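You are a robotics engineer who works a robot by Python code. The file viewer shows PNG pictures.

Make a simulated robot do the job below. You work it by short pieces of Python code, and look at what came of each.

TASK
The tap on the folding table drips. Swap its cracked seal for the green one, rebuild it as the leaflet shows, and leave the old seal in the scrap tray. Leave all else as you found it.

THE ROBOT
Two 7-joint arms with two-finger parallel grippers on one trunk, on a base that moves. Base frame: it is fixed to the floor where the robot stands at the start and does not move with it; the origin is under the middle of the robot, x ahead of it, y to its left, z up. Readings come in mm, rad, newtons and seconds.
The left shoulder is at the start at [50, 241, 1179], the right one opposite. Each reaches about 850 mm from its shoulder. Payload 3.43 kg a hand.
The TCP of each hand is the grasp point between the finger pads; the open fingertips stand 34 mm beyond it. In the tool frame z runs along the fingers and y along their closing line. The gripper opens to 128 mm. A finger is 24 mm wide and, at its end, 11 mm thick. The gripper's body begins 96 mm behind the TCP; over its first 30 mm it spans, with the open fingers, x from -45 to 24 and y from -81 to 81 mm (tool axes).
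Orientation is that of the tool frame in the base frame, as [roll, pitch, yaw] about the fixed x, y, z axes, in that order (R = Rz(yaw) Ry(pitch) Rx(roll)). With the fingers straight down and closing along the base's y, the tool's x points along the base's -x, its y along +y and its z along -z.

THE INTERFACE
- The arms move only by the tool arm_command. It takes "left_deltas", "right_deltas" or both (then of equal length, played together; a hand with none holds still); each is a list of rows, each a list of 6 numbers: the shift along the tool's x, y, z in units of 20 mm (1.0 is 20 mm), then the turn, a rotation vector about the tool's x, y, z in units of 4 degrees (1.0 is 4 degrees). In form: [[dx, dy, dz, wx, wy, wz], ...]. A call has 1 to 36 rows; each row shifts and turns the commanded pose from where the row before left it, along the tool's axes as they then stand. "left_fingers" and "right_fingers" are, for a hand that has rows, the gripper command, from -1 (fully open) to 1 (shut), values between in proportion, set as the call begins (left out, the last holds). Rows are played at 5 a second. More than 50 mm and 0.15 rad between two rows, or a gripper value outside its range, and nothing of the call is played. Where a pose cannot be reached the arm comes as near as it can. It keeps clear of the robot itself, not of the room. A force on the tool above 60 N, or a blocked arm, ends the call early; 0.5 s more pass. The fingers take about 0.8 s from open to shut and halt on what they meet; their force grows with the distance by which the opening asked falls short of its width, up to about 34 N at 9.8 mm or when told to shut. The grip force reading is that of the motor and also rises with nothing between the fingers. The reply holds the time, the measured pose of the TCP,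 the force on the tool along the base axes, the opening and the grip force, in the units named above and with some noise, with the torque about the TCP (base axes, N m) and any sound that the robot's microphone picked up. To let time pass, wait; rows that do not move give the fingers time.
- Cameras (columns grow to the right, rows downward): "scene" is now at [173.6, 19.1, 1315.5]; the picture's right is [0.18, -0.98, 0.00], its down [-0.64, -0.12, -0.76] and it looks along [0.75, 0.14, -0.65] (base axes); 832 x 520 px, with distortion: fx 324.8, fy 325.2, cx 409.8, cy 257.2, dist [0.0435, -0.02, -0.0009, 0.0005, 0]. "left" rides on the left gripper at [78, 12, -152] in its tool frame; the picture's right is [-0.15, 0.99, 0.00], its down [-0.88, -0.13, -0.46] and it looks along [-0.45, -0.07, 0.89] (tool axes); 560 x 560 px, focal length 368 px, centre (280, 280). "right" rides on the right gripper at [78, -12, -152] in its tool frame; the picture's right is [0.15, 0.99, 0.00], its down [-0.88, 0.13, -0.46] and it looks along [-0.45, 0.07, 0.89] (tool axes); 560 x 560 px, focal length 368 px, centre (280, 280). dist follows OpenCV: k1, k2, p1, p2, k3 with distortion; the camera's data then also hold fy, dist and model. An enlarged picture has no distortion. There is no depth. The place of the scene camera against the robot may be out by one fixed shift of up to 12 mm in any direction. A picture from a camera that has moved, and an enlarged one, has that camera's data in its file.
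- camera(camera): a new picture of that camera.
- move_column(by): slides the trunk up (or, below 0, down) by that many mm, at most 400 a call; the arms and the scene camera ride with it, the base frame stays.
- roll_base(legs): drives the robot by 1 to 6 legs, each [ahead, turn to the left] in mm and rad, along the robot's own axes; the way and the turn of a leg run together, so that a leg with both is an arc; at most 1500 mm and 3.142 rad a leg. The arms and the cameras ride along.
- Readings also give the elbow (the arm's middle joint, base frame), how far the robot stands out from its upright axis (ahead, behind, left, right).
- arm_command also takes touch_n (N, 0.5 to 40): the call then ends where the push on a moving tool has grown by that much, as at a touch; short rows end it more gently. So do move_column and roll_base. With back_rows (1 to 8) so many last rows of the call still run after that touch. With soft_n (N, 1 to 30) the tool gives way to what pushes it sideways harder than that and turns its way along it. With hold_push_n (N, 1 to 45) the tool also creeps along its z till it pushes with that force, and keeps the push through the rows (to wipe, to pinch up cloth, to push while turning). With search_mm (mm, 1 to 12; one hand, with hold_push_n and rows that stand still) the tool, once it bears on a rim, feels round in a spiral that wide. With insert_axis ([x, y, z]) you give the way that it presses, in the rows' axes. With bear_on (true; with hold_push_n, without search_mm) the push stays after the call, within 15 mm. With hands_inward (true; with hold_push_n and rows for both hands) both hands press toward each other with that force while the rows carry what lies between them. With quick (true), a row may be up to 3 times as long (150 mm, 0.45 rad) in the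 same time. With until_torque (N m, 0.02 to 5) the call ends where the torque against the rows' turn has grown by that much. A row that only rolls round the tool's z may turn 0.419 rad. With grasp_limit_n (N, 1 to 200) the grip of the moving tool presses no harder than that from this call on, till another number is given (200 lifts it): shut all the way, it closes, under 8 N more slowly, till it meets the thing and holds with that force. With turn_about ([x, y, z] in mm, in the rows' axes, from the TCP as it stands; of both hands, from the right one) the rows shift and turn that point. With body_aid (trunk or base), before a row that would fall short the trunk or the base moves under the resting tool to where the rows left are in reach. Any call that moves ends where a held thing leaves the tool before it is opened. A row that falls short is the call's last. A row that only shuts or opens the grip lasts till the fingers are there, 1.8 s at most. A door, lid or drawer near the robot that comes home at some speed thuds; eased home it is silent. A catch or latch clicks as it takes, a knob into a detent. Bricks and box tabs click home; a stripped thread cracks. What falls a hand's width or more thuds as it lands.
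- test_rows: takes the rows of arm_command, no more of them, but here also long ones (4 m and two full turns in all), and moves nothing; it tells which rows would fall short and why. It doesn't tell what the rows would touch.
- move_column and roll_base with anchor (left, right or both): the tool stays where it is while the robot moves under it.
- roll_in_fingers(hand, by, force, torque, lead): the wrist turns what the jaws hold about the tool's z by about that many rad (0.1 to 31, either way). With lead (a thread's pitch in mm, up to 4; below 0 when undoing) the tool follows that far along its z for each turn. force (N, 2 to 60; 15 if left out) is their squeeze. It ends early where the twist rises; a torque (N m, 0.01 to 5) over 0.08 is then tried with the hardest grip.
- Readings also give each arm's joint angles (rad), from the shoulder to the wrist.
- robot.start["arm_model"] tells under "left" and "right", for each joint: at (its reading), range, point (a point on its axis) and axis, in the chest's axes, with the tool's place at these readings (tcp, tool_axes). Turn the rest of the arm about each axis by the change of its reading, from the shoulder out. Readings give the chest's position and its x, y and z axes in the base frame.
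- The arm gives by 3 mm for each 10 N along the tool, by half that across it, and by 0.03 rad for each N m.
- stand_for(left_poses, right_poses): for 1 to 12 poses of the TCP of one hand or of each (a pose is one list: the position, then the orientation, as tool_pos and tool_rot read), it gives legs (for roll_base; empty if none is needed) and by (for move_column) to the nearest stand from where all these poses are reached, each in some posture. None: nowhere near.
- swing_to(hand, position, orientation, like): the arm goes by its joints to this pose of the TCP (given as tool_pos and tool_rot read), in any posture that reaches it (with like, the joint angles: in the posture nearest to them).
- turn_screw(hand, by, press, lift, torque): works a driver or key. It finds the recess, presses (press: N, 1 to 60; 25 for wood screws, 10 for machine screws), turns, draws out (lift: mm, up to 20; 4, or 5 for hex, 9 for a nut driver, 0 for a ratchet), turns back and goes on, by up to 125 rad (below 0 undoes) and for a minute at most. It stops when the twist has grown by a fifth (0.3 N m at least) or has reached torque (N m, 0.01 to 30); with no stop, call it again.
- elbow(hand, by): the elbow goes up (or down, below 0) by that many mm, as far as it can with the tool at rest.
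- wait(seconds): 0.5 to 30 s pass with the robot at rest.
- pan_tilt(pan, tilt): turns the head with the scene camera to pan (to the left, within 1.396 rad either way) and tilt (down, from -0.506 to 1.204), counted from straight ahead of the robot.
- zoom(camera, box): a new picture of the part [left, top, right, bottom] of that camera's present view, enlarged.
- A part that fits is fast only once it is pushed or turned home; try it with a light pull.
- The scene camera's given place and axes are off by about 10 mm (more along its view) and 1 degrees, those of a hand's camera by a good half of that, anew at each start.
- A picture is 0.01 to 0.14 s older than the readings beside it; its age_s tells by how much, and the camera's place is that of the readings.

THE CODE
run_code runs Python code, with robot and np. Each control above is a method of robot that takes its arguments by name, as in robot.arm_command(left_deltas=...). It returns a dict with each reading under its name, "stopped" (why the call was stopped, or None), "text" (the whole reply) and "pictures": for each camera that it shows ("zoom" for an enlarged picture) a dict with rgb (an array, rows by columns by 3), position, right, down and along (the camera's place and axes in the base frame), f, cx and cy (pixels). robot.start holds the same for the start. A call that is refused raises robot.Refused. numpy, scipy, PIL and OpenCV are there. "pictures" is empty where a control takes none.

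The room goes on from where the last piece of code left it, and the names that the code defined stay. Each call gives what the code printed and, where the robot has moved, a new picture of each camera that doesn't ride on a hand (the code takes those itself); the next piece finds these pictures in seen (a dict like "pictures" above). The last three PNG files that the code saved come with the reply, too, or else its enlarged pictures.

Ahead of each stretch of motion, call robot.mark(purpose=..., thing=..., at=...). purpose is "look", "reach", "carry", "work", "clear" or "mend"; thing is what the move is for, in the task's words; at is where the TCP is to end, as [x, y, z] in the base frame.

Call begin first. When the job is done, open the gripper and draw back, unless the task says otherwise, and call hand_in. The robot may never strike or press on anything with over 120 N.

Request:
begin()

```text
The code runs in /workdir/runs/start0.
clock: 0.0
left_tool_pos: [399.3, 279.8, 1124.6]
left_tool_rot: [3.141, -0.001, -3.14]
left_contact_force: [0.7, 0.6, 0.1]
left_ft_torque: [-0.01, -0.02, 0.02]
left_gripper_width: 127.9
left_gripper_force: 0.1
left_joint angles: [-0.513, 2.269, 0.812, 1.864, 2.189, -1.548, 0.733]
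left_elbow: [165.1, 469.2, 1356.5]
right_tool_pos: [424.0, -121.7, 1114.1]
right_tool_rot: [-3.139, 0.0, 3.141]
right_contact_force: [0.4, 1.0, -0.6]
right_ft_torque: [-0.01, 0.02, 0.0]
right_gripper_width: 127.9
right_gripper_force: 0.1
right_joint angles: [1.742, 0.522, -1.23, 1.721, -1.346, 1.962, -1.871]
right_elbow: [323.6, -377.6, 1234.0]
trunk travel left (down, up): [-350.0, 51.0]
robot x, y, heading: [-3.9, 3.2, -0.002]
stands out: [468.0, 280.0, 543.0, 447.0]
chest position: [-0.4, 0.4, 1178.1]
chest axes: [[1.0, 0.0, 0.0], [0.0, 1.0, 0.0], [0.0, 0.0, 1.0]]
head pan, tilt: [0.183, 0.707]
at 0 s; pictures: scene
```

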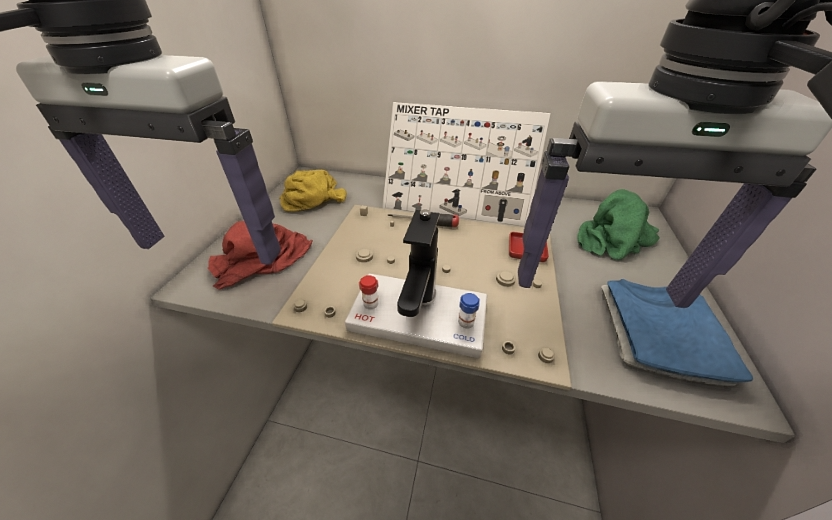

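```python
from PIL import Image
def save(p,name):
    Image.fromarray(np.asarray(p['rgb']).astype(np.uint8)).save(name)
r=robot.zoom(camera='scene',box=[380,95,555,230]); save(r['pictures']['zoom'],'z1.png')
print({k:v for k,v in r['pictures']['zoom'].items() if k!='rgb'}, r['pictures']['zoom']['rgb'].shape)
r=robot.zoom(camera='scene',box=[270,190,590,400]); save(r['pictures']['zoom'],'z2.png')
print(robot.start.keys())
print(robot.start['arm_model'])
```

```text
{'position': array([ 173.6,   19.1, 1315.5]), 'right': array([ 0.1815, -0.9834,  0.    ]), 'down': array([-0.6383, -0.1178, -0.7607]), 'along': array([ 0.7481,  0.1381, -0.649 ]), 'f': 1262.9, 'cx': 194.1, 'cy': 622.9, 'age_s': 0.102} (518, 832, 3)
dict_keys(['stopped', 'text', 'clock', 'left_tool_pos', 'left_tool_rot', 'left_contact_force', 'left_ft_torque', 'left_gripper_width', 'left_gripper_force', 'left_joint angles', 'left_elbow', 'right_tool_pos', 'right_tool_rot', 'right_contact_force', 'right_ft_torque', 'right_gripper_width', 'right_gripper_force', 'right_joint angles', 'right_elbow', 'trunk travel left (down, up)', 'robot x, y, heading', 'stands out', 'chest position', 'chest axes', 'head pan, tilt', 'pictures', 'arm_model'])
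{'left': {'at': [-0.5126, 2.2691, 0.81228, 1.86471, 2.18794, -1.54863, 0.73374], 'range': [[-1.15192, 2.96706], [-0.40143, 2.56563], [-2.56563, 2.56563], [0.03491, 2.51327], [-2.86234, 2.86234], [-2.00713, 2.00713], [-3.00197, 3.00197]], 'point': [[50.0, 176.8, 0.0], [50.0, 241.2, 0.0], [79.3, 312.4, 52.1], [165.2, 469.3, 176.6], [247.7, 417.0, 186.1], [399.3, 280.7, 181.7], [399.3, 280.6, 126.7]], 'axis': [[0.0, -1.0, 0.0], [0.8714, 0.0, -0.4905], [-0.3154, -0.7659, -0.5603], [0.3741, 0.4423, -0.8151], [-0.7434, 0.6685, 0.0216], [-0.6687, -0.7435, -0.0004], [-0.0007, 0.0001, 1.0]], 'slides': [False, False, False, False, False, False, False], 'tcp': [399.5, 280.6, -54.3], 'tool_axes': [[-1.0, -0.0013, -0.0007], [-0.0013, 1.0, -0.0001], [0.0007, -0.0001, -1.0]]}, 'right': {'at': [1.74114, 0.52203, -1.23063, 1.72142, -1.3453, 1.96245, -1.87117], 'range': [[-1.15192, 2.96706], [-0.40143, 2.56563], [-2.56563, 2.56563], [0.03491, 2.51327], [-2.86234, 2.86234], [-2.00713, 2.00713], [-3.00197, 3.00197]], 'point': [[50.0, -176.7, 0.0], [50.0, -241.1, 0.0], [129.5, -287.5, 13.7], [323.0, -379.4, 53.7], [367.4, -302.0, 94.5], [423.2, -122.0, 172.4], [423.2, -121.9, 117.4]], 'axis': [[0.0, -1.0, 0.0], [0.1695, 0.0, -0.9855], [0.8543, -0.4986, 0.1469], [-0.3237, -0.2892, 0.9009], [0.2738, 0.8827, 0.3818], [-0.9551, 0.2962, 0.0001], [-0.0001, 0.0001, -1.0]], 'slides': [False, False, False, False, False, False, False], 'tcp': [423.2, -121.9, -63.6], 'tool_axes': [[-1.0, 0.0003, 0.0001], [0.0003, 1.0, 0.0001], [-0.0001, 0.0001, -1.0]]}}
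at 0 s; pictures: z1.png, z2.png
```

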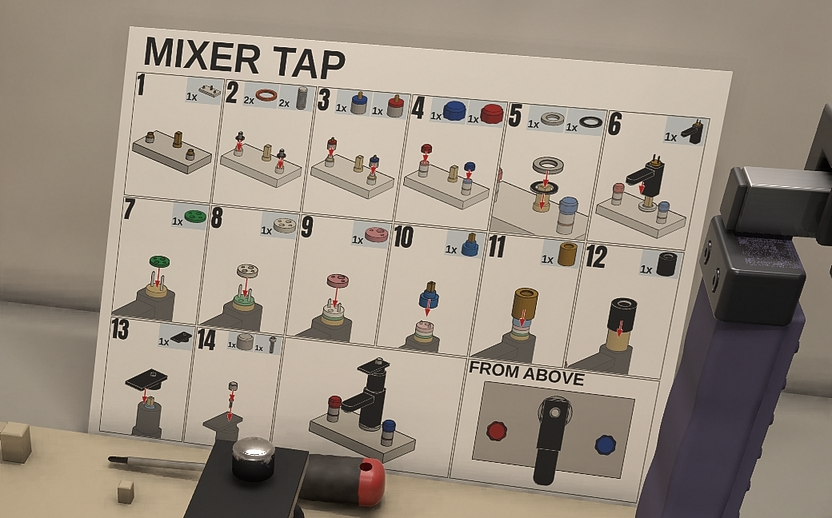

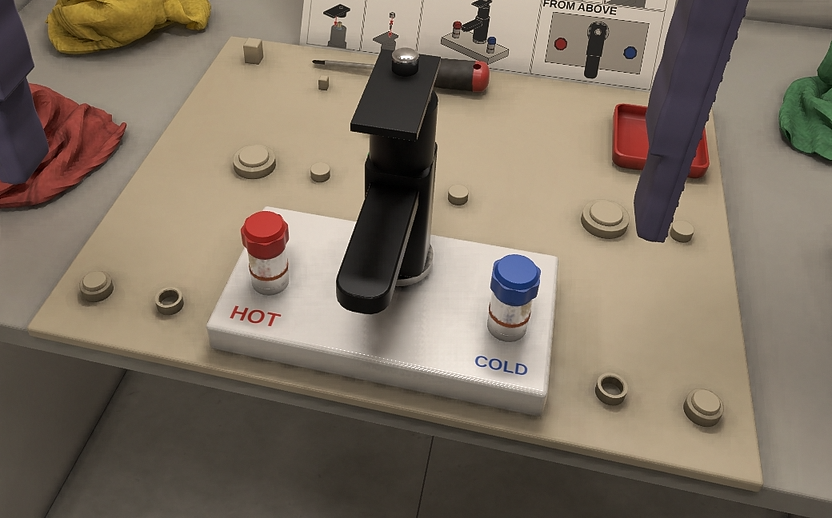

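```python
r=robot.zoom(camera='scene',box=[383,140,473,190]); save(r['pictures']['zoom'],'z1.png')
r=robot.zoom(camera='scene',box=[455,145,545,200]); save(r['pictures']['zoom'],'z2.png')
r=robot.zoom(camera='scene',box=[383,172,473,222]); save(r['pictures']['zoom'],'z3.png')
```

```text
at 0 s; pictures: z1.png, z2.png, z3.png
```

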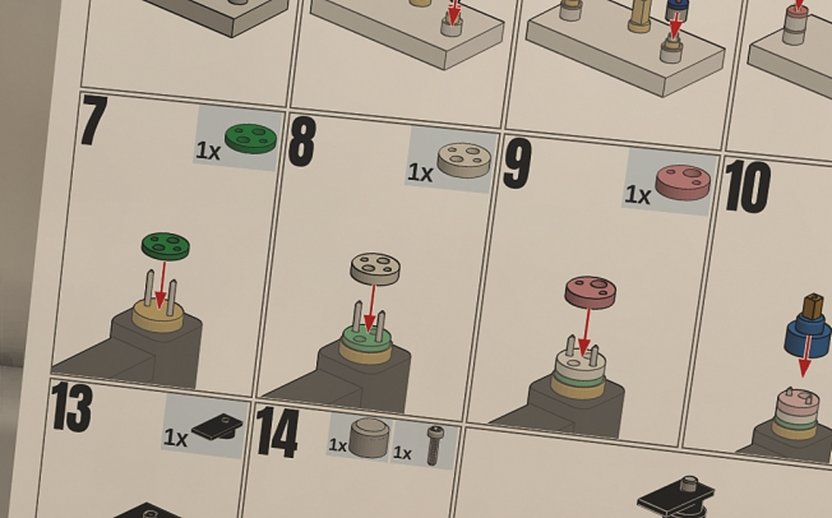

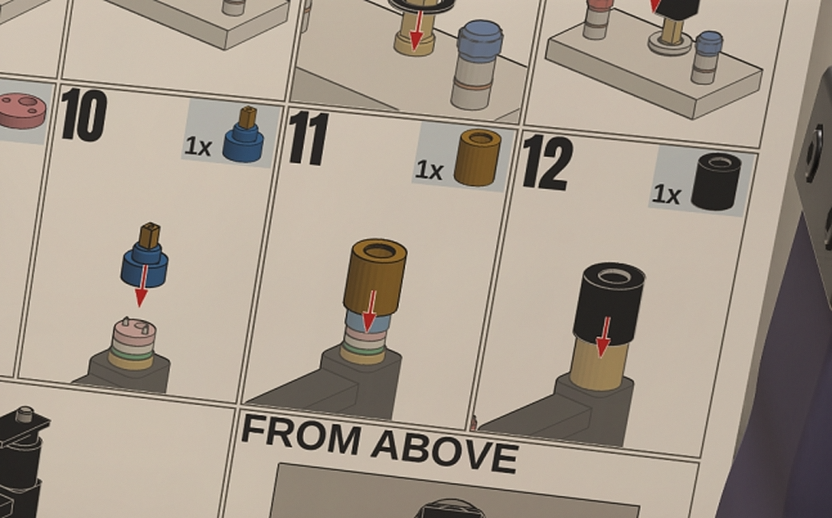

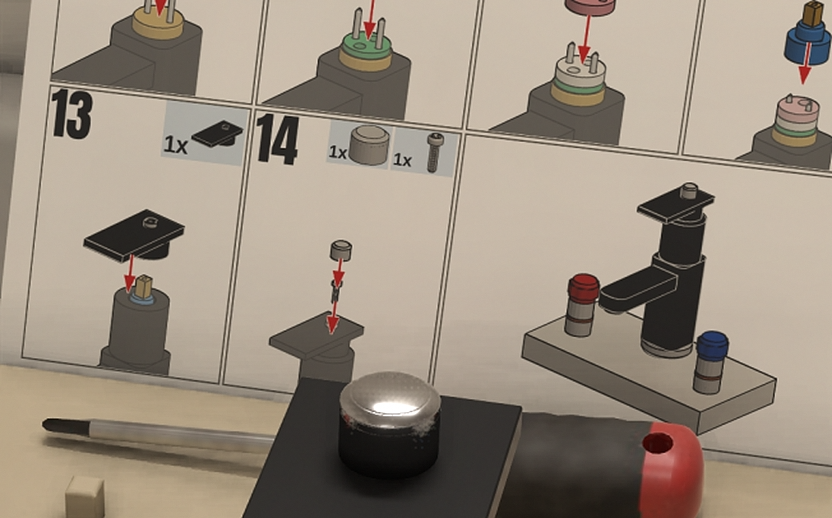

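```python
r=robot.camera(camera='left'); save(r['pictures']['left'],'l.png'); print({k:v for k,v in r['pictures']['left'].items() if k!='rgb'})
r=robot.camera(camera='right'); save(r['pictures']['right'],'r.png'); print({k:v for k,v in r['pictures']['right'].items() if k!='rgb'})
r=robot.zoom(camera='scene',box=[455,175,545,230]); save(r['pictures']['zoom'],'z3.png')
```

```text
{'position': array([ 322.5,  291.2, 1277. ]), 'right': array([ 1.454e-01,  9.894e-01, -9.000e-04]), 'down': array([ 0.8797, -0.1289,  0.4578]), 'along': array([ 0.4529, -0.0674, -0.889 ]), 'f': 367.9, 'cx': 280.0, 'cy': 280.0, 'age_s': 0.119}
{'position': array([ 345.2, -132.1, 1267.4]), 'right': array([-0.1465,  0.9892, -0.0014]), 'down': array([0.8801, 0.131 , 0.4562]), 'along': array([ 0.4515,  0.0657, -0.8899]), 'f': 367.9, 'cx': 280.0, 'cy': 280.0, 'age_s': 0.097}
at 0 s; pictures: l.png, r.png, z3.png
```

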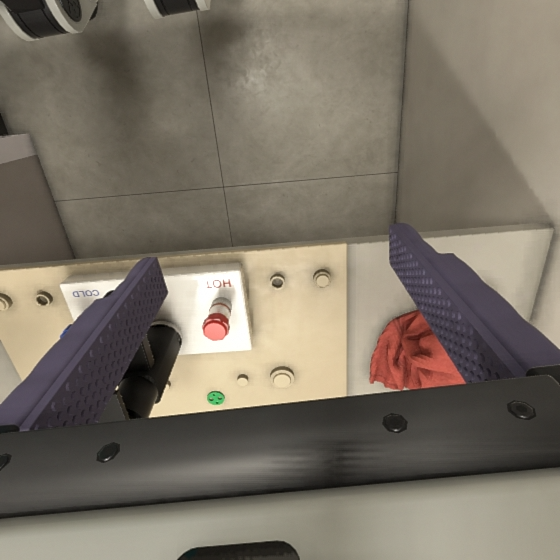

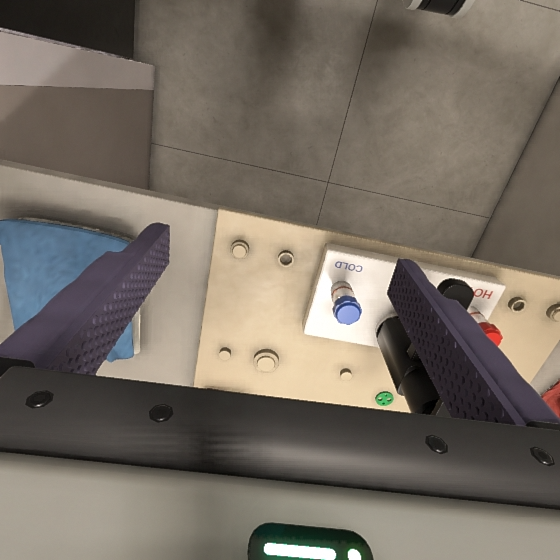

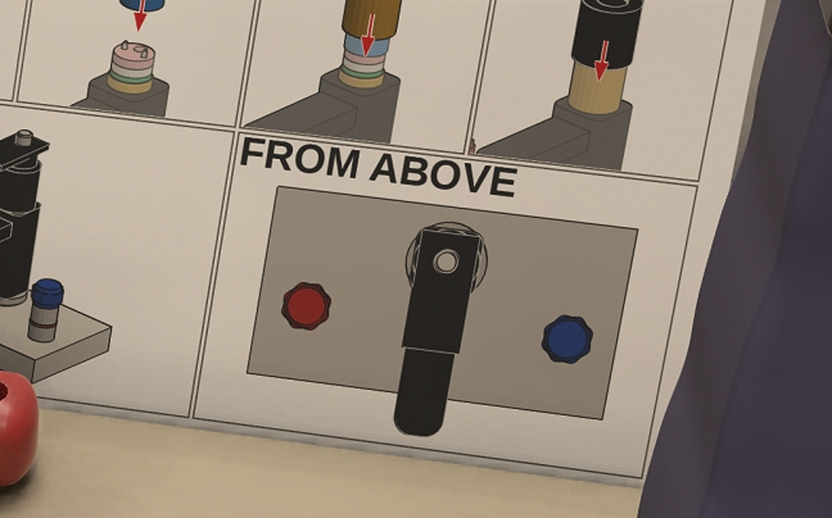

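```python
import cv2
def zoom(cam,box,name):
    r=robot.zoom(camera=cam,box=box); p=r['pictures']['zoom']; save(p,name); return p
def info(p): return {k:v for k,v in p.items() if k!='rgb'}
zl=zoom('left',[130,250,360,430],'l.png'); print(info(zl), zl['rgb'].shape)
zr=zoom('right',[200,220,430,430],'r.png'); print(info(zr))
zs=zoom('scene',[370,195,480,325],'s.png'); print(info(zs))
print(info(robot.start['pictures']['scene']))
```

```text
{'position': array([ 322.5,  291.2, 1277. ]), 'right': array([ 1.454e-01,  9.894e-01, -9.000e-04]), 'down': array([ 0.8797, -0.1289,  0.4578]), 'along': array([ 0.4529, -0.0674, -0.889 ]), 'f': 895.9, 'cx': 365.2, 'cy': 133.9, 'age_s': 0.119} (560, 560, 3)
{'position': array([ 345.2, -132.1, 1267.4]), 'right': array([-0.1465,  0.9892, -0.0014]), 'down': array([0.8801, 0.131 , 0.4562]), 'along': array([ 0.4515,  0.0657, -0.8899]), 'f': 895.9, 'cx': 194.8, 'cy': 170.4, 'age_s': 0.097}
{'position': array([ 173.6,   19.1, 1315.5]), 'right': array([ 0.1815, -0.9834,  0.    ]), 'down': array([-0.6383, -0.1178, -0.7607]), 'along': array([ 0.7481,  0.1381, -0.649 ]), 'f': 1299.1, 'cx': 355.5, 'cy': 247.9, 'age_s': 0.102}
{'position': array([ 173.6,   19.1, 1315.5]), 'right': array([ 0.1815, -0.9834,  0.    ]), 'down': array([-0.6383, -0.1178, -0.7607]), 'along': array([ 0.7481,  0.1381, -0.649 ]), 'f': 324.8, 'cx': 409.8, 'cy': 257.2, 'fy': 325.2, 'dist': array([ 0.0435, -0.02  , -0.0009,  0.0005,  0.    ]), 'model': 'radial', 'age_s': 0.102}
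at 0 s; pictures: l.png, r.png, s.png
```

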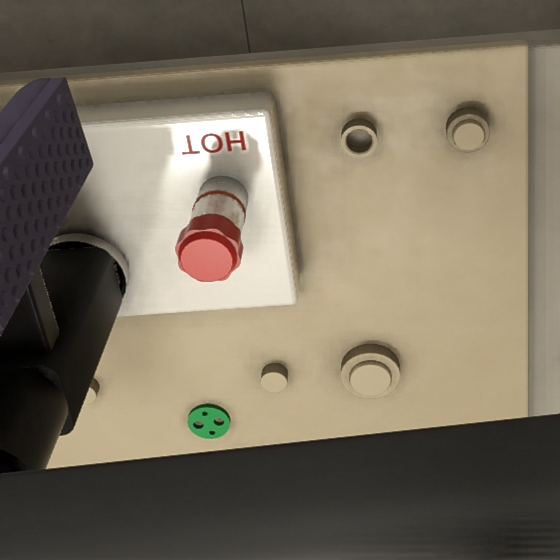

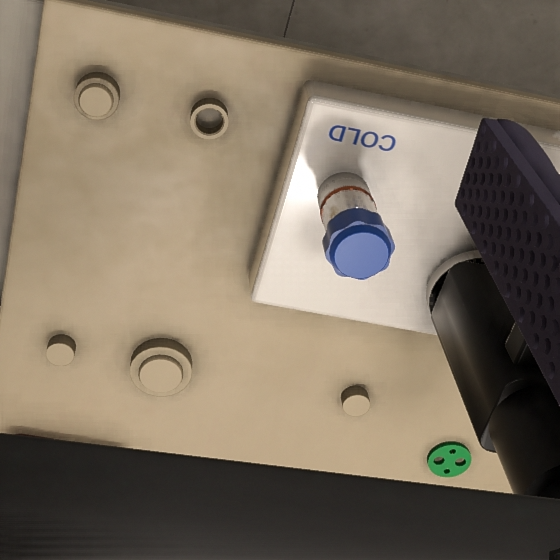

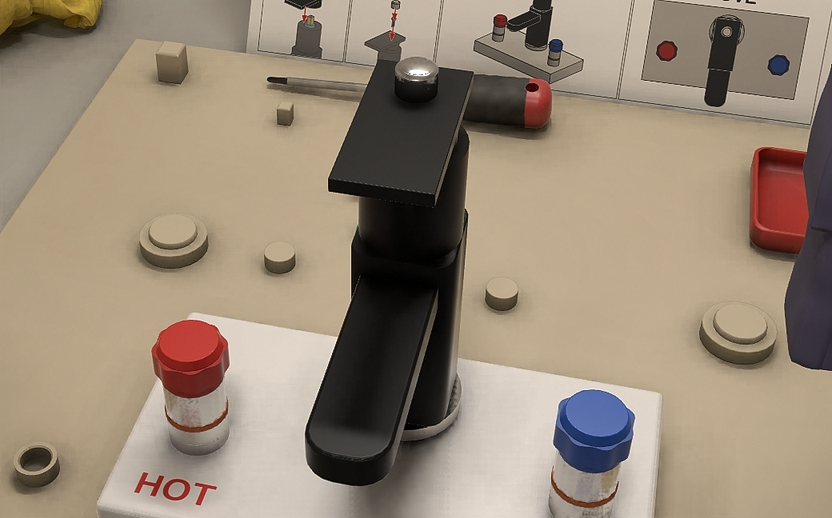

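```python
def ray(p,uv):
    u,v=uv
    if 'dist' in p:
        K=np.array([[p['f'],0,p['cx']],[0,p['fy'],p['cy']],[0,0,1]])
        x,y=cv2.undistortPoints(np.array([[[u,v]]],float),K,np.array(p['dist']))[0,0]
    else:
        x=(u-p['cx'])/p['f']; y=(v-p['cy'])/p['f']
    d=np.array(p['along'])+x*np.array(p['right'])+y*np.array(p['down'])
    return np.array(p['position'],float), d/np.linalg.norm(d)
def tri(*obs):
    A=np.zeros((3,3)); b=np.zeros(3); rs=[]
    for p,uv in obs:
        o,d=ray(p,uv); M=np.eye(3)-np.outer(d,d); A+=M; b+=M@o; rs.append((o,M))
    X=np.linalg.solve(A,b)
    return X.round(1),[round(float(np.linalg.norm(M@(X-o))),1) for o,M in rs]
def onz(p,uv,z):
    o,d=ray(p,uv); return (o+d*(z-o[2])/d[2]).round(1)
def proj(p,X):
    v=np.array(X,float)-p['position']; z=v@p['along']
    return np.array([p['cx']+p['f']*(v@p['right'])/z, p['cy']+p['f']*(v@p['down'])/z])
print('green',tri((zl,(209,421)),(zr,(449,459))))
print('hot',tri((zl,(208,257)),(zs,(190,344))))
print('cold',tri((zr,(361,251)),(zs,(596,417))))
print('spL',tri((zl,(274,378)),(zs,(280,252))))
print('lpL',tri((zl,(370,378)),(zs,(173,232))))
print('ringL',tri((zl,(359,137)),(zs,(36,460))))
print('spR',tri((zr,(356,402)),(zs,(502,288))))
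print('spR',tri((zr,(356,402)),(zl,(85,391))))
print('lpR',tri((zr,(160,375)),(zs,(739,324))))
```

```text
green (array([778.2, 110.9, 801.8]), [1.0, 1.0])
hot (array([577. , 171.1, 894.7]), [0.7, 0.7])
cold (array([570.3, -15.2, 889.5]), [1.0, 1.0])
spL (array([732.3, 168.1, 818. ]), [2.1, 2.1])
lpL (array([735.7, 233.1, 822.4]), [0.6, 0.6])
ringL (array([559.5, 252.1, 816.4]), [0.8, 0.8])
spR (array([738.6,  35.8, 805.3]), [2.4, 2.4])
spR (array([734.1,  33.5, 806. ]), [0.9, 0.9])
lpR (array([731.7, -97.9, 807.7]), [1.2, 1.2])
at 0 s; pictures: none, as the robot has not moved
```

```python
S0=robot.start['pictures']['scene']
for n,uv in dict(tblFL=(152,299),tblFR=(793,437),tblBL=(297,166),tblBR=(662,203),brdFL=(274,323),brdFR=(571,385),brdBL=(354,205),leafL=(382,208),leafR=(530,224),trayFL=(511,256),trayBL=(510,232)).items():
    print(n,onz(S0,uv,800))
print('sd tip',onz(zs,(268,80),812),'sd end',onz(zs,(552,104),815))
for z in (1000,1020,1040,1060,1080): print('cap',onz(zs,(416,68),z))
print('cube big',onz(zs,(172,48),820),'cube small',onz(zs,(286,104),812))
L0=robot.camera(camera='left')['pictures']['left']; R0=robot.camera(camera='right')['pictures']['right']
print('wheel',onz(L0,(50,38),60),onz(L0,(180,15),60),onz(R0,(440,15),60))
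print('floor walls',onz(L0,(397,220),0),onz(L0,(408,0),0),onz(R0,(150,180),0),onz(R0,(153,65),0), onz(R0,(478,255),0),onz(R0,(558,90),0))
print('table L',onz(L0,(552,226),795),'R', onz(R0,(0,160),795))
p=zoom('scene',[350,195,480,240],'s.png')
p=zoom('scene',[490,215,580,300],'s2.png')
p=zoom('scene',[380,95,555,165],'s3.png')
```

```text
tblFL [537.1 634.5 800. ]
tblFR [ 469.6 -497.3  800. ]
tblBL [1190.6  619.8  800. ]
tblBR [1145.6 -561.1  800. ]
brdFL [523.6 355.  800. ]
brdFR [ 495.3 -193.2  800. ]
brdBL [974.5 337.4 800. ]
leafL [973.7 250.7 800. ]
leafR [ 966.3 -171.5  800. ]
trayFL [ 817.1 -113.7  800. ]
trayBL [ 918.4 -116.   800. ]
sd tip [921.9 219.8 812. ] sd end [923.6  21.2 815. ]
cap [ 663.9   82.1 1000. ]
cap [ 632.9   78.1 1020. ]
cap [ 601.8   74.1 1040. ]
cap [ 570.7   70.1 1060. ]
cap [ 539.6   66.1 1080. ]
cube big [938.1 294.  820. ] cube small [895.  200.8 812. ]
wheel [ 100.8 -323.8   60. ] [102.5  48.   60. ] [101.4 265.6  60. ]
floor walls [793.7 646.6   0. ] [151.2 678.    0. ] [ 675.4 -531.6    0. ] [ 331.8 -518.4    0. ] [775.4 678.1   0. ] [217.3 706.6   0. ]
table L [539.7 635.3 795. ] R [ 470.8 -464.4  795. ]
at 0 s; pictures: s.png, s2.png, s3.png
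```

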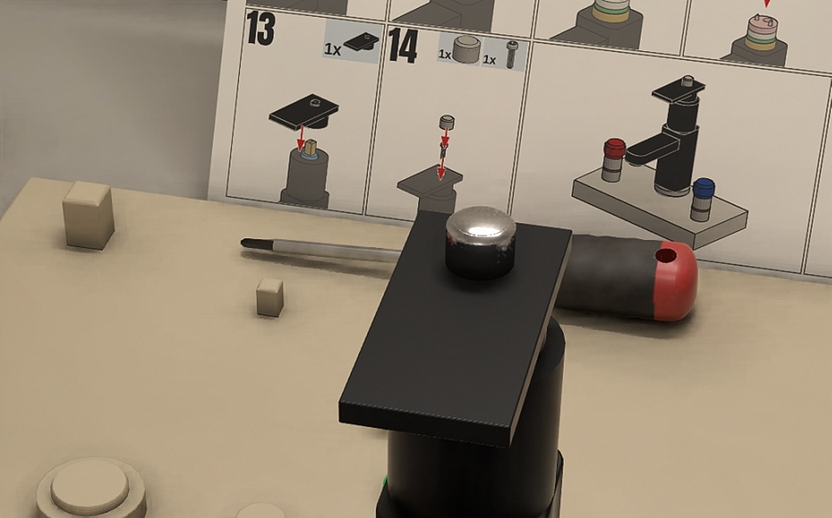

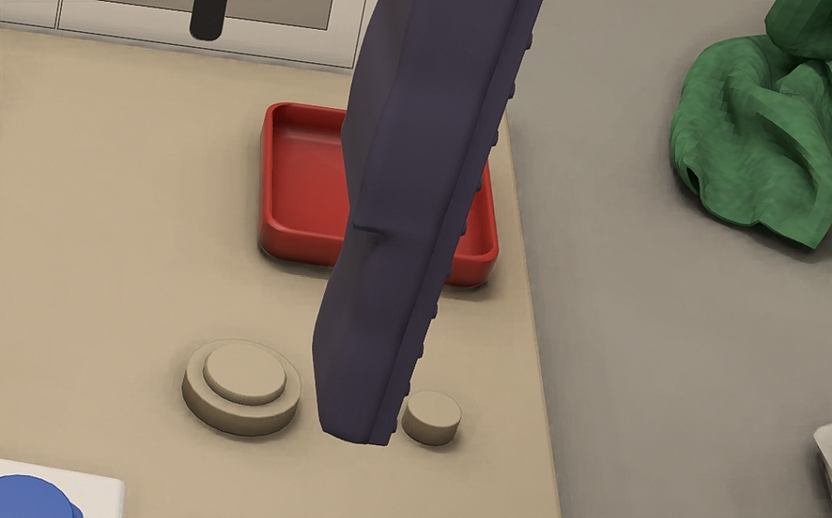

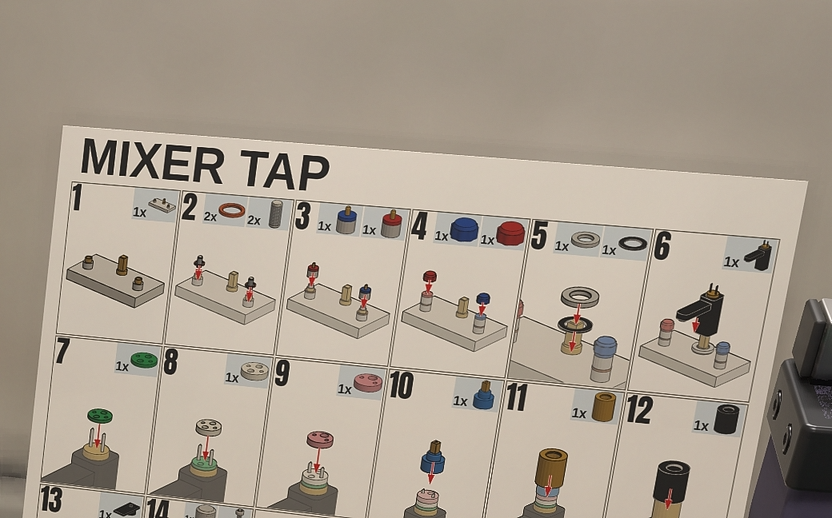

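```python
from scipy.spatial.transform import Rotation as Rot
r=robot.camera(camera='left'); print(r.keys()); print(r['text'])
for i in range(4):
    r=robot.camera(camera='left'); print(r['pictures']['left']['position'], r['pictures']['left']['along'], r.get('left_tool_pos'))
# leaflet top corners
o,d=ray(S0,(392,102)); print('leaf TL', o+d*(251-o[1])/d[1])
o,d=ray(S0,(549,113)); print('leaf TR', o+d*(-171-o[1])/d[1])
def Rz(a): return Rot.from_euler('z',a,degrees=True).as_matrix()
def Ry(a): return Rot.from_euler('y',a,degrees=True).as_matrix()
def Rx(a): return Rot.from_euler('x',a,degrees=True).as_matrix()
DOWN=np.diag([-1.,1,-1])
def rpy(R): return Rot.from_matrix(R).as_euler('xyz')
def pose(p,R): return [float(x) for x in list(p)+list(rpy(R))]
lp=[pose([612,76,1060],DOWN),pose([778,110,836],DOWN),pose([922,100,835],Ry(-25)@Rz(-90)@DOWN),pose([735,168,850],DOWN),pose([860,-145,860],Rz(-35)@Ry(-40)@DOWN)]
rp=[pose([612,76,1210],DOWN)]
print(robot.stand_for(left_poses=lp,right_poses=rp)['text'])
print(robot.stand_for(left_poses=lp[:4],right_poses=rp)['text'])
```

```text
dict_keys(['stopped', 'text', 'taken', 'pictures'])
taken
[ 322.5  291.2 1277. ] [ 0.4529 -0.0674 -0.889 ] None
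[ 322.5  291.2 1277. ] [ 0.4529 -0.0674 -0.889 ] None
[ 322.5  291.2 1277. ] [ 0.4529 -0.0674 -0.889 ] None
[ 322.5  291.2 1277. ] [ 0.4529 -0.0674 -0.889 ] None
leaf TL [1148.86595246  251.         1043.908096  ]
leaf TR [1103.08574085 -171.         1048.68160843]
legs: [[0.0, 0.244], [309.2, 0.0], [0.0, -0.506]]
by: 0.0
legs: [[0.0, 0.244], [309.2, 0.0], [0.0, -0.506]]
by: 0.0
at 0 s; pictures: scene
```

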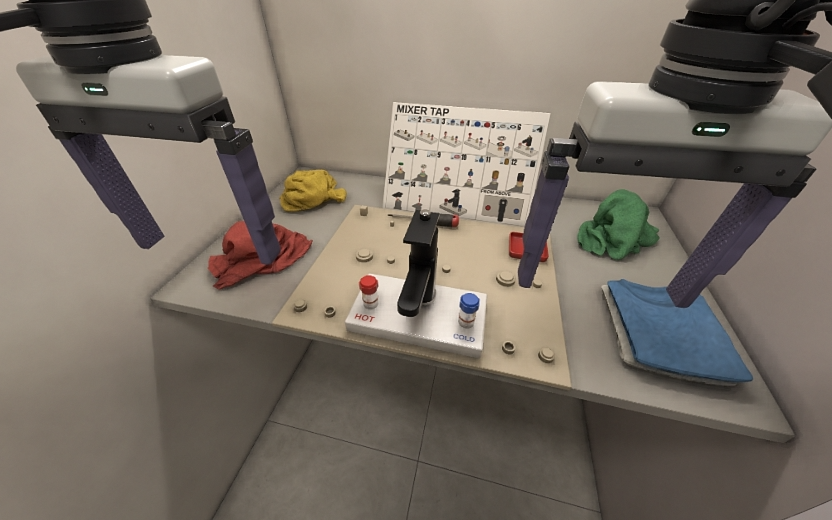

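```python
from scipy.optimize import least_squares
AM=robot.start['arm_model']
def fk(hand,q,chest=np.zeros(3),Rc=np.eye(3),full=False):
    m=AM[hand]; R=np.eye(3); t=np.zeros(3); pts=[]
    for i in range(7):
        a=np.array(m['axis'][i]); a=a/np.linalg.norm(a); p=np.array(m['point'][i])
        pts.append(chest+Rc@(R@p+t))
        Ri=Rot.from_rotvec(a*(q[i]-m['at'][i])).as_matrix()
        t=R@(p-Ri@p)+t; R=R@Ri
    P=chest+Rc@(R@np.array(m['tcp'])+t); Rt=Rc@R@np.array(m['tool_axes']).T
    return (P,Rt,pts) if full else (P,Rt)
def ik(hand,P,R,q0,chest,Rc=np.eye(3),w=0.5):
    m=AM[hand]; lo,hi=np.array(m['range']).T
    q0=np.clip(q0,lo+.011,hi-.011)
    def f(q):
        p,r=fk(hand,q,chest,Rc)
        return np.r_[p-P,300*Rot.from_matrix(r@R.T).as_rotvec(),w*(q-q0)]
    s=least_squares(f,q0,bounds=(lo+.01,hi-.01))
    e=f(s.x); return s.x,np.linalg.norm(e[:3]),np.linalg.norm(e[3:6])/300
qL=np.array(robot.start['left_joint angles']); qR=np.array(robot.start['right_joint angles'])
tests={'cap':('left',[612,76,1060],DOWN),'above':('left',[612,76,1130],DOWN),'seal':('left',[778,110,836],DOWN),
 'drv25':('left',[912,100,835],Ry(-25)@Rz(-90)@DOWN),'drv25b':('left',[912,100,835],Ry(-25)@Rz(90)@DOWN),
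 'drv35':('left',[908,100,832],Ry(-35)@Rz(-90)@DOWN),'drv35b':('left',[908,100,832],Ry(-35)@Rz(90)@DOWN),
 'ped':('left',[735,168,850],DOWN),'tray':('left',[845,-135,860],Rz(-35)@Ry(-40)@DOWN),'pedR':('left',[738,35,850],DOWN),'pedFL':('left',[560,252,850],DOWN),
 'scr':('right',[612,76,1210],DOWN),'scr2':('right',[612,76,1210],Rz(60)@DOWN)}
for dx in (200,240,280):
    ch=np.array([dx,0,1178.]); print('dx',dx)
    for n,(h,P,R) in tests.items():
        q,e,er=ik(h,np.array(P,float),R,qL if h=='left' else qR,ch)
        print('  ',n,round(e,1),round(er,3),q.round(2),fk(h,q,ch,full=True)[2][3].round(0))
```

```text
dx 200
   cap 24.6 0.065 [-1.14  2.56  1.45  1.89  1.94 -1.51  1.28] [ 496.  396. 1288.]
   above 29.8 0.078 [-1.09  2.56  1.57  1.81  2.03 -1.65  1.26] [ 488.  396. 1304.]
   seal 110.4 0.213 [-1.14  2.56  0.78  1.7   1.88 -0.8   0.89] [ 498.  401. 1276.]
   drv25 159.7 0.209 [-1.14  2.56  0.73  1.65  1.43 -0.53 -0.43] [ 498.  401. 1275.]
   drv25b 159.7 0.209 [-1.14  2.56  0.73  1.65  1.43 -0.53  2.71] [ 498.  401. 1275.]
   drv35 154.3 0.179 [-1.14  2.56  0.7   1.71  1.1  -0.49 -0.13] [ 498.  402. 1274.]
   drv35b 154.3 0.179 [-1.14  2.56  0.7   1.7   1.11 -0.49  2.99] [ 498.  402. 1274.]
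   ped 58.7 0.12 [-1.14  2.56  0.74  1.69  1.9  -0.87  0.86] [ 498.  401. 1275.]
   tray 233.4 0.189 [-1.14  2.56  0.88  1.91  1.04 -0.34  1.1 ] [ 498.  400. 1277.]
   pedR 127.0 0.248 [-1.14  2.56  0.88  1.84  1.81 -0.82  1.08] [ 498.  400. 1277.]
   pedFL 0.0 0.0 [-1.09  2.28  0.65  2.16  1.54 -0.95  1.16] [ 445.  468. 1261.]
   scr 0.0 0.0 [ 2.02 -0.14 -1.26  1.03 -1.29  2.   -1.84] [ 521. -180. 1317.]
   scr2 0.0 0.0 [ 2.02 -0.14 -1.26  1.03 -1.28  2.   -2.89] [ 521. -180. 1317.]
dx 240
   cap 17.5 0.046 [-1.14  2.56  1.49  2.    1.96 -1.52  1.4 ] [ 536.  396. 1288.]
   above 22.1 0.058 [-1.04  2.56  1.57  1.91  2.09 -1.64  1.35] [ 522.  396. 1315.]
   seal 93.1 0.181 [-1.14  2.56  0.78  1.77  1.85 -0.81  0.97] [ 538.  401. 1276.]
   drv25 137.6 0.188 [-1.14  2.56  0.74  1.71  1.37 -0.56 -0.35] [ 538.  401. 1275.]
   drv25b 137.7 0.188 [-1.14  2.56  0.74  1.71  1.37 -0.56  2.8 ] [ 538.  401. 1275.]
   drv35 133.2 0.166 [-1.14  2.56  0.7   1.77  1.03 -0.53 -0.04] [ 538.  402. 1274.]
   drv35b 133.4 0.168 [-1.14  2.56  0.71  1.75  1.13 -0.52  2.99] [ 538.  402. 1275.]
   ped 42.0 0.086 [-1.14  2.56  0.75  1.77  1.85 -0.88  0.95] [ 538.  401. 1275.]
   tray 217.3 0.19 [-1.14  2.56  0.88  1.97  0.96 -0.37  1.19] [ 538.  400. 1277.]
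   pedR 113.1 0.223 [-1.14  2.56  0.89  1.91  1.77 -0.84  1.16] [ 538.  400. 1277.]
   pedFL 0.0 0.0 [-1.09  2.2   0.64  2.3   1.42 -0.99  1.27] [ 468.  485. 1252.]
   scr 0.0 0.0 [ 2.01 -0.1  -1.21  1.2  -1.24  2.   -1.68] [ 564. -191. 1316.]
   scr2 0.0 0.0 [ 2.01 -0.1  -1.21  1.2  -1.24  2.   -2.73] [ 564. -191. 1316.]
dx 280
   cap 13.2 0.035 [-1.14  2.56  1.54  2.11  1.98 -1.53  1.52] [ 575.  396. 1289.]
   above 16.6 0.043 [-0.98  2.56  1.57  2.01  2.15 -1.61  1.45] [ 554.  396. 1328.]
   seal 77.8 0.152 [-1.14  2.56  0.78  1.85  1.8  -0.82  1.05] [ 578.  401. 1276.]
   drv25 117.6 0.168 [-1.14  2.56  0.74  1.78  1.31 -0.59 -0.25] [ 578.  401. 1275.]
   drv25b 117.7 0.168 [-1.14  2.56  0.74  1.78  1.31 -0.59  2.89] [ 578.  401. 1275.]
   drv35 114.4 0.154 [-1.14  2.56  0.7   1.85  0.96 -0.58  0.05] [ 578.  402. 1274.]
   drv35b 114.9 0.167 [-1.14  2.56  0.72  1.79  1.14 -0.56  2.99] [ 578.  402. 1275.]
   ped 27.5 0.056 [-1.14  2.56  0.75  1.87  1.79 -0.88  1.06] [ 578.  401. 1275.]
   tray 203.4 0.193 [-1.14  2.56  0.89  2.03  0.9  -0.41  1.27] [ 578.  400. 1277.]
   pedR 101.5 0.201 [-1.14  2.56  0.89  1.99  1.73 -0.85  1.24] [ 578.  400. 1278.]
   pedFL 0.0 0.0 [-1.1   2.12  0.63  2.44  1.3  -1.05  1.37] [ 490.  500. 1240.]
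   scr 0.0 0.0 [ 2.02 -0.08 -1.18  1.35 -1.17  1.98 -1.54] [ 603. -197. 1320.]
   scr2 0.0 0.0 [ 2.01 -0.09 -1.16  1.35 -1.19  2.   -2.58] [ 605. -195. 1315.]
at 0 s; pictures: none, as the robot has not moved
```

```python
qLn=np.array([1.7,0.5,-1.2,1.7,1.8,-1.9,1.27])
print(fk('left',qLn,full=True))
for dx in (200,240,280):
    ch=np.array([dx,0,1178.]); print('dx',dx)
    for n,(h,P,R) in tests.items():
        if h!='left': continue
        q,e,er=ik(h,np.array(P,float),R,qLn,ch)
        print('  ',n,round(e,1),round(er,3),q.round(2),fk(h,q,ch,full=True)[2][3].round(0))
```

```text
(array([426.06842266,  97.63680382, -68.72196504]), array([[-0.99982389,  0.00553898, -0.01799167],
       [ 0.0071435 ,  0.99588297, -0.09037661],
       [ 0.01741686, -0.09048827, -0.99574538]]), [array([ 50. , 176.8,   0. ]), array([ 50. , 241.2,   0. ]), array([130.90430701, 285.77543533,  10.48158733]), array([327.70393022, 373.46410942,  43.30345105]), array([372.97240711, 296.99018564,  84.94830646]), array([430.32283022, 119.00890341, 166.2699035 ]), array([429.25150499, 113.97756816, 111.5109049 ])])
dx 200
   cap 0.0 0.0 [ 1.65  0.43 -1.29  1.78  1.71 -1.86  1.38] [ 538.  354. 1207.]
   above 0.0 0.0 [ 1.78  0.39 -1.22  1.67  1.82 -1.97  1.36] [ 536.  341. 1246.]
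   seal 0.0 0.0 [ 1.36  0.25 -1.53  1.    1.4  -1.44  0.76] [ 548.  300. 1113.]
   drv25 0.0 0.0 [ 1.38  0.06 -1.69  0.61  1.29 -0.98 -0.9 ] [ 555.  239. 1117.]
   drv25b 0.0 0.0 [ 1.33  0.06 -1.52  0.61  1.14 -1.03  2.22] [ 552.  239. 1105.]
   drv35 0.0 0.0 [ 1.42  0.19 -1.87  0.94  1.09 -0.83 -0.51] [ 554.  280. 1127.]
   drv35b 0.0 0.0 [ 1.21  0.2  -1.4   0.94  0.76 -1.01  2.47] [ 539.  283. 1072.]
   ped 0.0 0.0 [ 1.34  0.52 -1.51  1.36  1.39 -1.48  0.84] [ 522.  378. 1116.]
   tray 0.0 0.0 [ 1.33 -0.1  -1.67  0.88  1.06 -0.74  0.59] [ 547.  189. 1104.]
   pedR 0.0 0.0 [ 1.37  0.16 -1.54  1.12  1.39 -1.48  0.97] [ 553.  270. 1117.]
   pedFL 0.0 0.0 [ 1.24  1.08 -1.52  2.16  1.31 -1.45  1.08] [ 404.  506. 1126.]
dx 240
   cap 0.0 0.0 [ 1.66  0.46 -1.27  1.93  1.77 -1.86  1.51] [ 575.  361. 1208.]
   above 0.0 0.0 [ 1.79  0.42 -1.2   1.81  1.9  -1.95  1.5 ] [ 572.  350. 1248.]
   seal 0.0 0.0 [ 1.34  0.36 -1.54  1.26  1.38 -1.46  0.91] [ 579.  332. 1109.]
   drv25 0.0 0.0 [ 1.42  0.22 -1.76  0.99  1.21 -1.02 -0.64] [ 593.  290. 1128.]
   drv25b 0.0 0.0 [ 1.26  0.22 -1.43  0.99  0.96 -1.16  2.41] [ 583.  291. 1087.]
   drv35 0.0 0.0 [ 1.47  0.28 -1.92  1.2   0.98 -0.89 -0.31] [ 590.  310. 1139.]
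   drv35b 0.0 0.0 [ 1.13  0.3  -1.33  1.2   0.64 -1.13  2.56] [ 564.  315. 1052.]
   ped 0.0 0.0 [ 1.32  0.61 -1.51  1.57  1.37 -1.49  0.96] [ 548.  402. 1114.]
   tray 0.0 0.0 [ 1.33 -0.02 -1.67  1.13  0.9  -0.83  0.8 ] [ 590.  216. 1101.]
   pedR 0.0 0.0 [ 1.35  0.24 -1.55  1.35  1.37 -1.5   1.11] [ 589.  295. 1112.]
   pedFL 0.0 0.0 [ 1.22  1.16 -1.55  2.3   1.27 -1.45  1.16] [ 425.  517. 1130.]
dx 280
   cap 0.0 0.0 [ 1.67  0.47 -1.26  2.06  1.82 -1.84  1.64] [ 613.  365. 1212.]
   above 0.0 0.0 [ 1.82  0.44 -1.19  1.94  1.98 -1.92  1.62] [ 608.  355. 1255.]
   seal 0.0 0.0 [ 1.32  0.44 -1.54  1.47  1.35 -1.47  1.04] [ 609.  357. 1106.]
   drv25 0.0 0.0 [ 1.45  0.32 -1.8   1.25  1.14 -1.05 -0.46] [ 627.  321. 1136.]
   drv25b 0.0 0.0 [ 1.19  0.32 -1.37  1.25  0.85 -1.26  2.53] [ 610.  321. 1070.]
   drv35 0.0 0.0 [ 1.49  0.36 -1.96  1.42  0.89 -0.95 -0.15] [ 625.  332. 1147.]
   drv35b 0.0 0.0 [ 1.05  0.38 -1.29  1.42  0.56 -1.24  2.64] [ 589.  338. 1037.]
   ped 0.0 0.0 [ 1.3   0.68 -1.51  1.75  1.34 -1.5   1.07] [ 574.  421. 1111.]
   tray 0.0 0.0 [ 1.31  0.04 -1.68  1.33  0.79 -0.91  0.95] [ 630.  233. 1097.]
   pedR 0.0 0.0 [ 1.33  0.3  -1.55  1.54  1.34 -1.52  1.25] [ 624.  312. 1107.]
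   pedFL 0.0 0.0 [ 1.2   1.22 -1.58  2.44  1.21 -1.44  1.24] [ 445.  526. 1133.]
at 0 s; pictures: none, as the robot has not moved
```

```python
YAW=-2.5
D0=Rz(YAW)@DOWN
ch=np.array([0,0,1178.])
qT,e,er=ik('left',np.array([372,175,1125.]),D0,qLn,ch); print(qT.round(2),e,er)
for s in np.linspace(0,1,11):
    q=qL+(qT-qL)*s; P,R,pts=fk('left',q,ch,full=True)
    print(round(s,1),P.round(0),R[:,2].round(2),'elbow',pts[3].round(0),'wrist',pts[5].round(0))
```

```text
[ 1.76  0.72 -1.17  1.95  1.92 -2.    1.28] 0.0004247042412119765 5.130465335954881e-07
0.0 [ 400.  280. 1124.] [ 0. -0. -1.] elbow [ 165.  469. 1355.] wrist [ 400.  281. 1360.]
0.1 [ 384.  343. 1137.] [ 0.05 -0.04 -1.  ] elbow [ 114.  501. 1337.] wrist [ 373.  353. 1373.]
0.2 [ 365.  384. 1134.] [ 0.08 -0.12 -0.99] elbow [  76.  525. 1302.] wrist [ 347.  413. 1368.]
0.3 [ 351.  400. 1119.] [ 0.09 -0.23 -0.97] elbow [  56.  542. 1257.] wrist [ 329.  454. 1347.]
0.4 [ 346.  393. 1099.] [ 0.08 -0.34 -0.94] elbow [  59.  550. 1209.] wrist [ 327.  473. 1320.]
0.5 [ 351.  367. 1084.] [ 0.05 -0.42 -0.91] elbow [  81.  550. 1168.] wrist [ 340.  467. 1297.]
0.6 [ 361.  328. 1078.] [-0.   -0.46 -0.89] elbow [ 120.  541. 1141.] wrist [ 362.  438. 1287.]
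0.7 [ 370.  282. 1082.] [-0.06 -0.45 -0.89] elbow [ 169.  525. 1133.] wrist [ 384.  388. 1292.]
0.8 [ 374.  238. 1093.] [-0.1  -0.36 -0.93] elbow [ 218.  500. 1147.] wrist [ 396.  323. 1312.]
0.9 [ 374.  201. 1108.] [-0.08 -0.21 -0.98] elbow [ 261.  469. 1181.] wrist [ 393.  250. 1338.]
1.0 [ 372.  175. 1125.] [-0. -0. -1.] elbow [ 289.  433. 1231.] wrist [ 372.  175. 1361.]
at 0 s; pictures: none, as the robot has not moved
```

```python
ST={}
LOG=[]
def upd(r):
    for k in r:
        if k not in('pictures','text'): ST[k]=r[k]
    LOG.append({k:v for k,v in r.items() if k!='pictures'})
    return r
def cur(h):
    return np.array(ST[h+'_tool_pos'],float), Rot.from_euler('xyz',ST[h+'_tool_rot']).as_matrix()
def brief(h,r=None):
    P,R=cur(h)
    print(h,'P',P,'rpy',np.round(ST[h+'_tool_rot'],3),'F',ST[h+'_contact_force'],'T',ST[h+'_ft_torque'],'w',ST[h+'_gripper_width'],'g',ST[h+'_gripper_force'],'stop',ST['stopped'],'t',ST['clock'])
upd(robot.start)
qT,e,er=ik('left',np.array([372,175,1112.]),D0,qLn,ch)
robot.mark(purpose='reach',thing='cap on the tap lever',at=[612,175,1112])
r=upd(robot.swing_to(hand='left',position=[372,175,1112],orientation=[float(x) for x in rpy(D0)],like=[float(x) for x in qT]))
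print(r['text'])
PIC={}
def cam(c,name=None,key=None):
    p=robot.camera(camera=c)['pictures'][c]
    if name: save(p,name)
    if key: PIC[key]=p
    return p
cam('left','l.png','L1')
PIC['L1z']=zoom('left',[130,250,430,430],'lz.png')
```

```text
clock: 4.8
left_tool_pos: [372.3, 175.9, 1111.4]
left_tool_rot: [3.141, 0.0, 3.098]
left_contact_force: [0.6, 0.3, 0.8]
left_ft_torque: [-0.01, 0.04, -0.01]
left_gripper_width: 127.9
left_gripper_force: 0.0
left_joint angles: [1.778, 0.754, -1.246, 1.979, 1.911, -1.929, 1.265]
left_elbow: [282.1, 439.9, 1237.5]
right_tool_pos: [424.1, -121.7, 1114.0]
right_tool_rot: [-3.139, 0.0, 3.141]
right_contact_force: [0.3, -0.6, -0.3]
right_ft_torque: [-0.02, -0.02, -0.04]
right_gripper_width: 127.9
right_gripper_force: 0.0
right_joint angles: [1.74, 0.525, -1.237, 1.726, -1.347, 1.957, -1.871]
right_elbow: [322.1, -377.9, 1234.8]
trunk travel left (down, up): [-350.0, 51.0]
robot x, y, heading: [-3.9, 3.2, -0.002]
stands out: [468.0, 280.0, 506.0, 447.0]
chest position: [0.3, -0.2, 1181.2]
chest axes: [[1.0, 0.0, 0.0], [0.0, 1.0, -0.0001], [0.0, 0.0001, 1.0]]
head pan, tilt: [0.183, 0.707]
at 5 s; pictures: scene, l.png, lz.png
```

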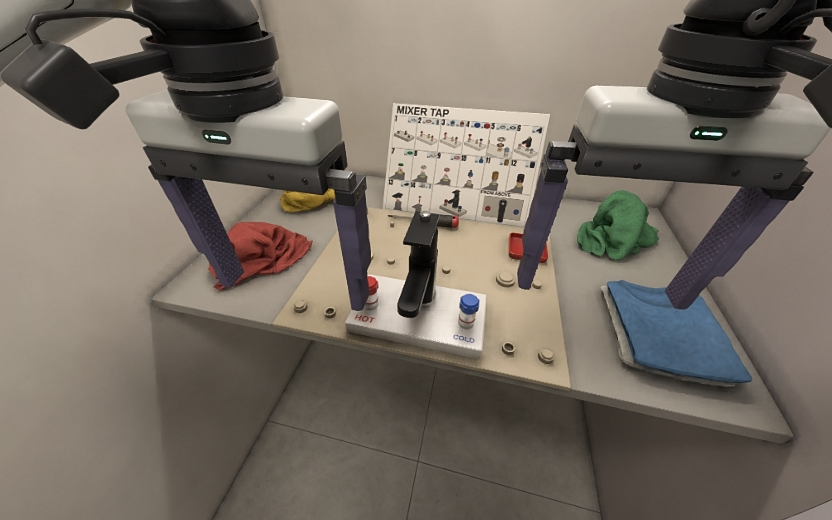

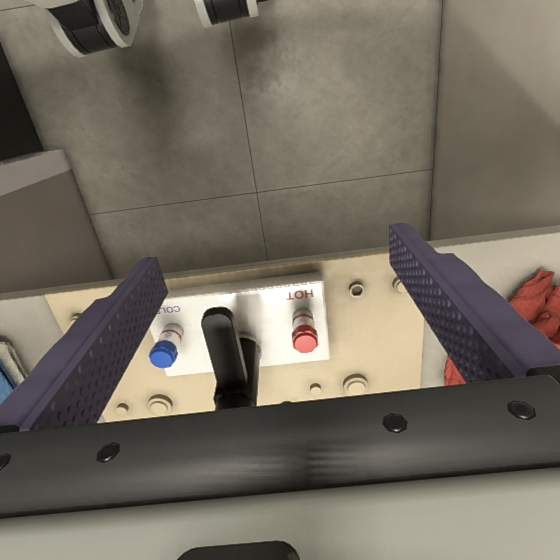

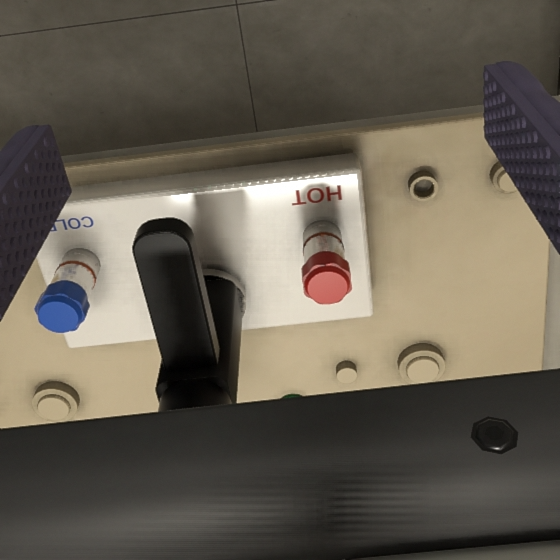

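```python
PIC['S1']=seen['scene']
r=upd(robot.roll_base(legs=[[240,0]])); print(r['text'])
r=upd(robot.pan_tilt(pan=0.25,tilt=0.90)); 
cam('left','l.png','L2'); cam('right','r.png','R2')
```

```text
clock: 6.9
left_tool_pos: [614.0, 171.7, 1112.9]
left_tool_rot: [3.142, -0.002, 3.088]
left_contact_force: [0.3, 0.4, -0.5]
left_ft_torque: [0.01, 0.01, 0.01]
left_gripper_width: 127.9
left_gripper_force: 0.0
left_joint angles: [1.778, 0.752, -1.246, 1.979, 1.915, -1.93, 1.267]
left_elbow: [526.9, 437.3, 1237.0]
right_tool_pos: [663.9, -124.5, 1114.7]
right_tool_rot: [3.141, -0.001, 3.133]
right_contact_force: [0.2, 0.0, 0.2]
right_ft_torque: [-0.04, 0.01, 0.02]
right_gripper_width: 127.9
right_gripper_force: 0.1
right_joint angles: [1.74, 0.524, -1.236, 1.726, -1.346, 1.957, -1.871]
right_elbow: [562.0, -384.4, 1232.1]
trunk travel left (down, up): [-352.0, 49.0]
robot x, y, heading: [237.9, 1.6, -0.007]
stands out: [469.0, 280.0, 506.0, 447.0]
chest position: [242.5, -1.0, 1180.2]
chest axes: [[1.0, -0.0063, -0.0003], [0.0063, 1.0, 0.0], [0.0003, 0.0, 1.0]]
head pan, tilt: [0.183, 0.707]
at 8 s; pictures: scene, l.png, r.png
```

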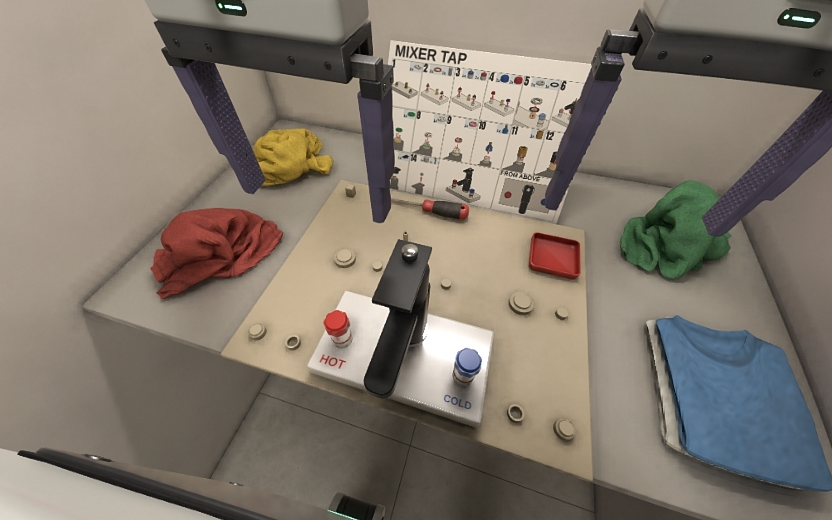

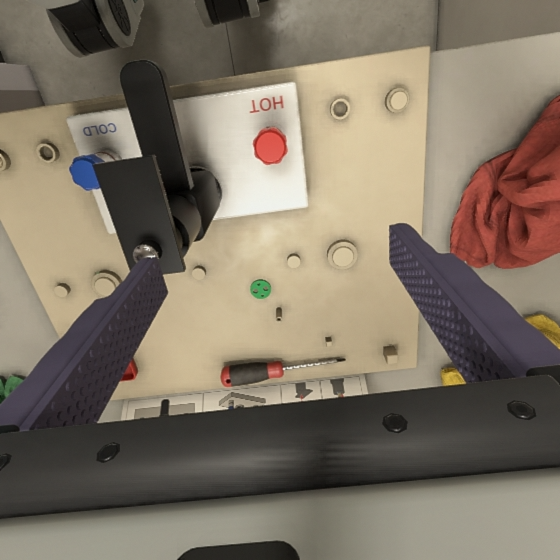

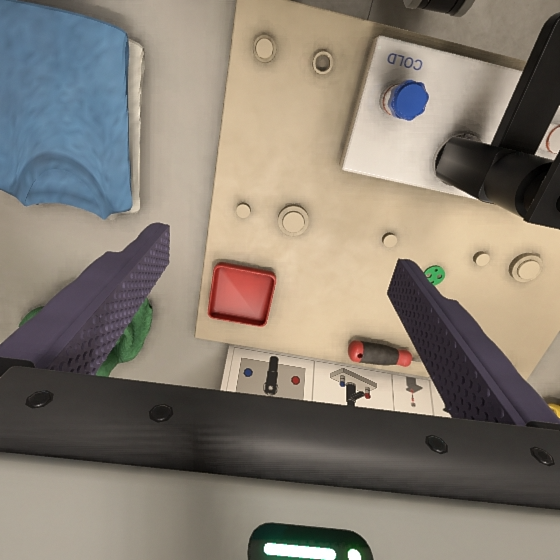

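```python
PIC['S2']=seen['scene']
PIC['L2a']=zoom('left',[215,245,365,395],'l.png')
PIC['L2b']=zoom('left',[90,140,230,280],'l2.png')
PIC['S2a']=zoom('scene',[340,190,490,320],'s.png')
```

```text
at 8 s; pictures: l.png, l2.png, s.png
```

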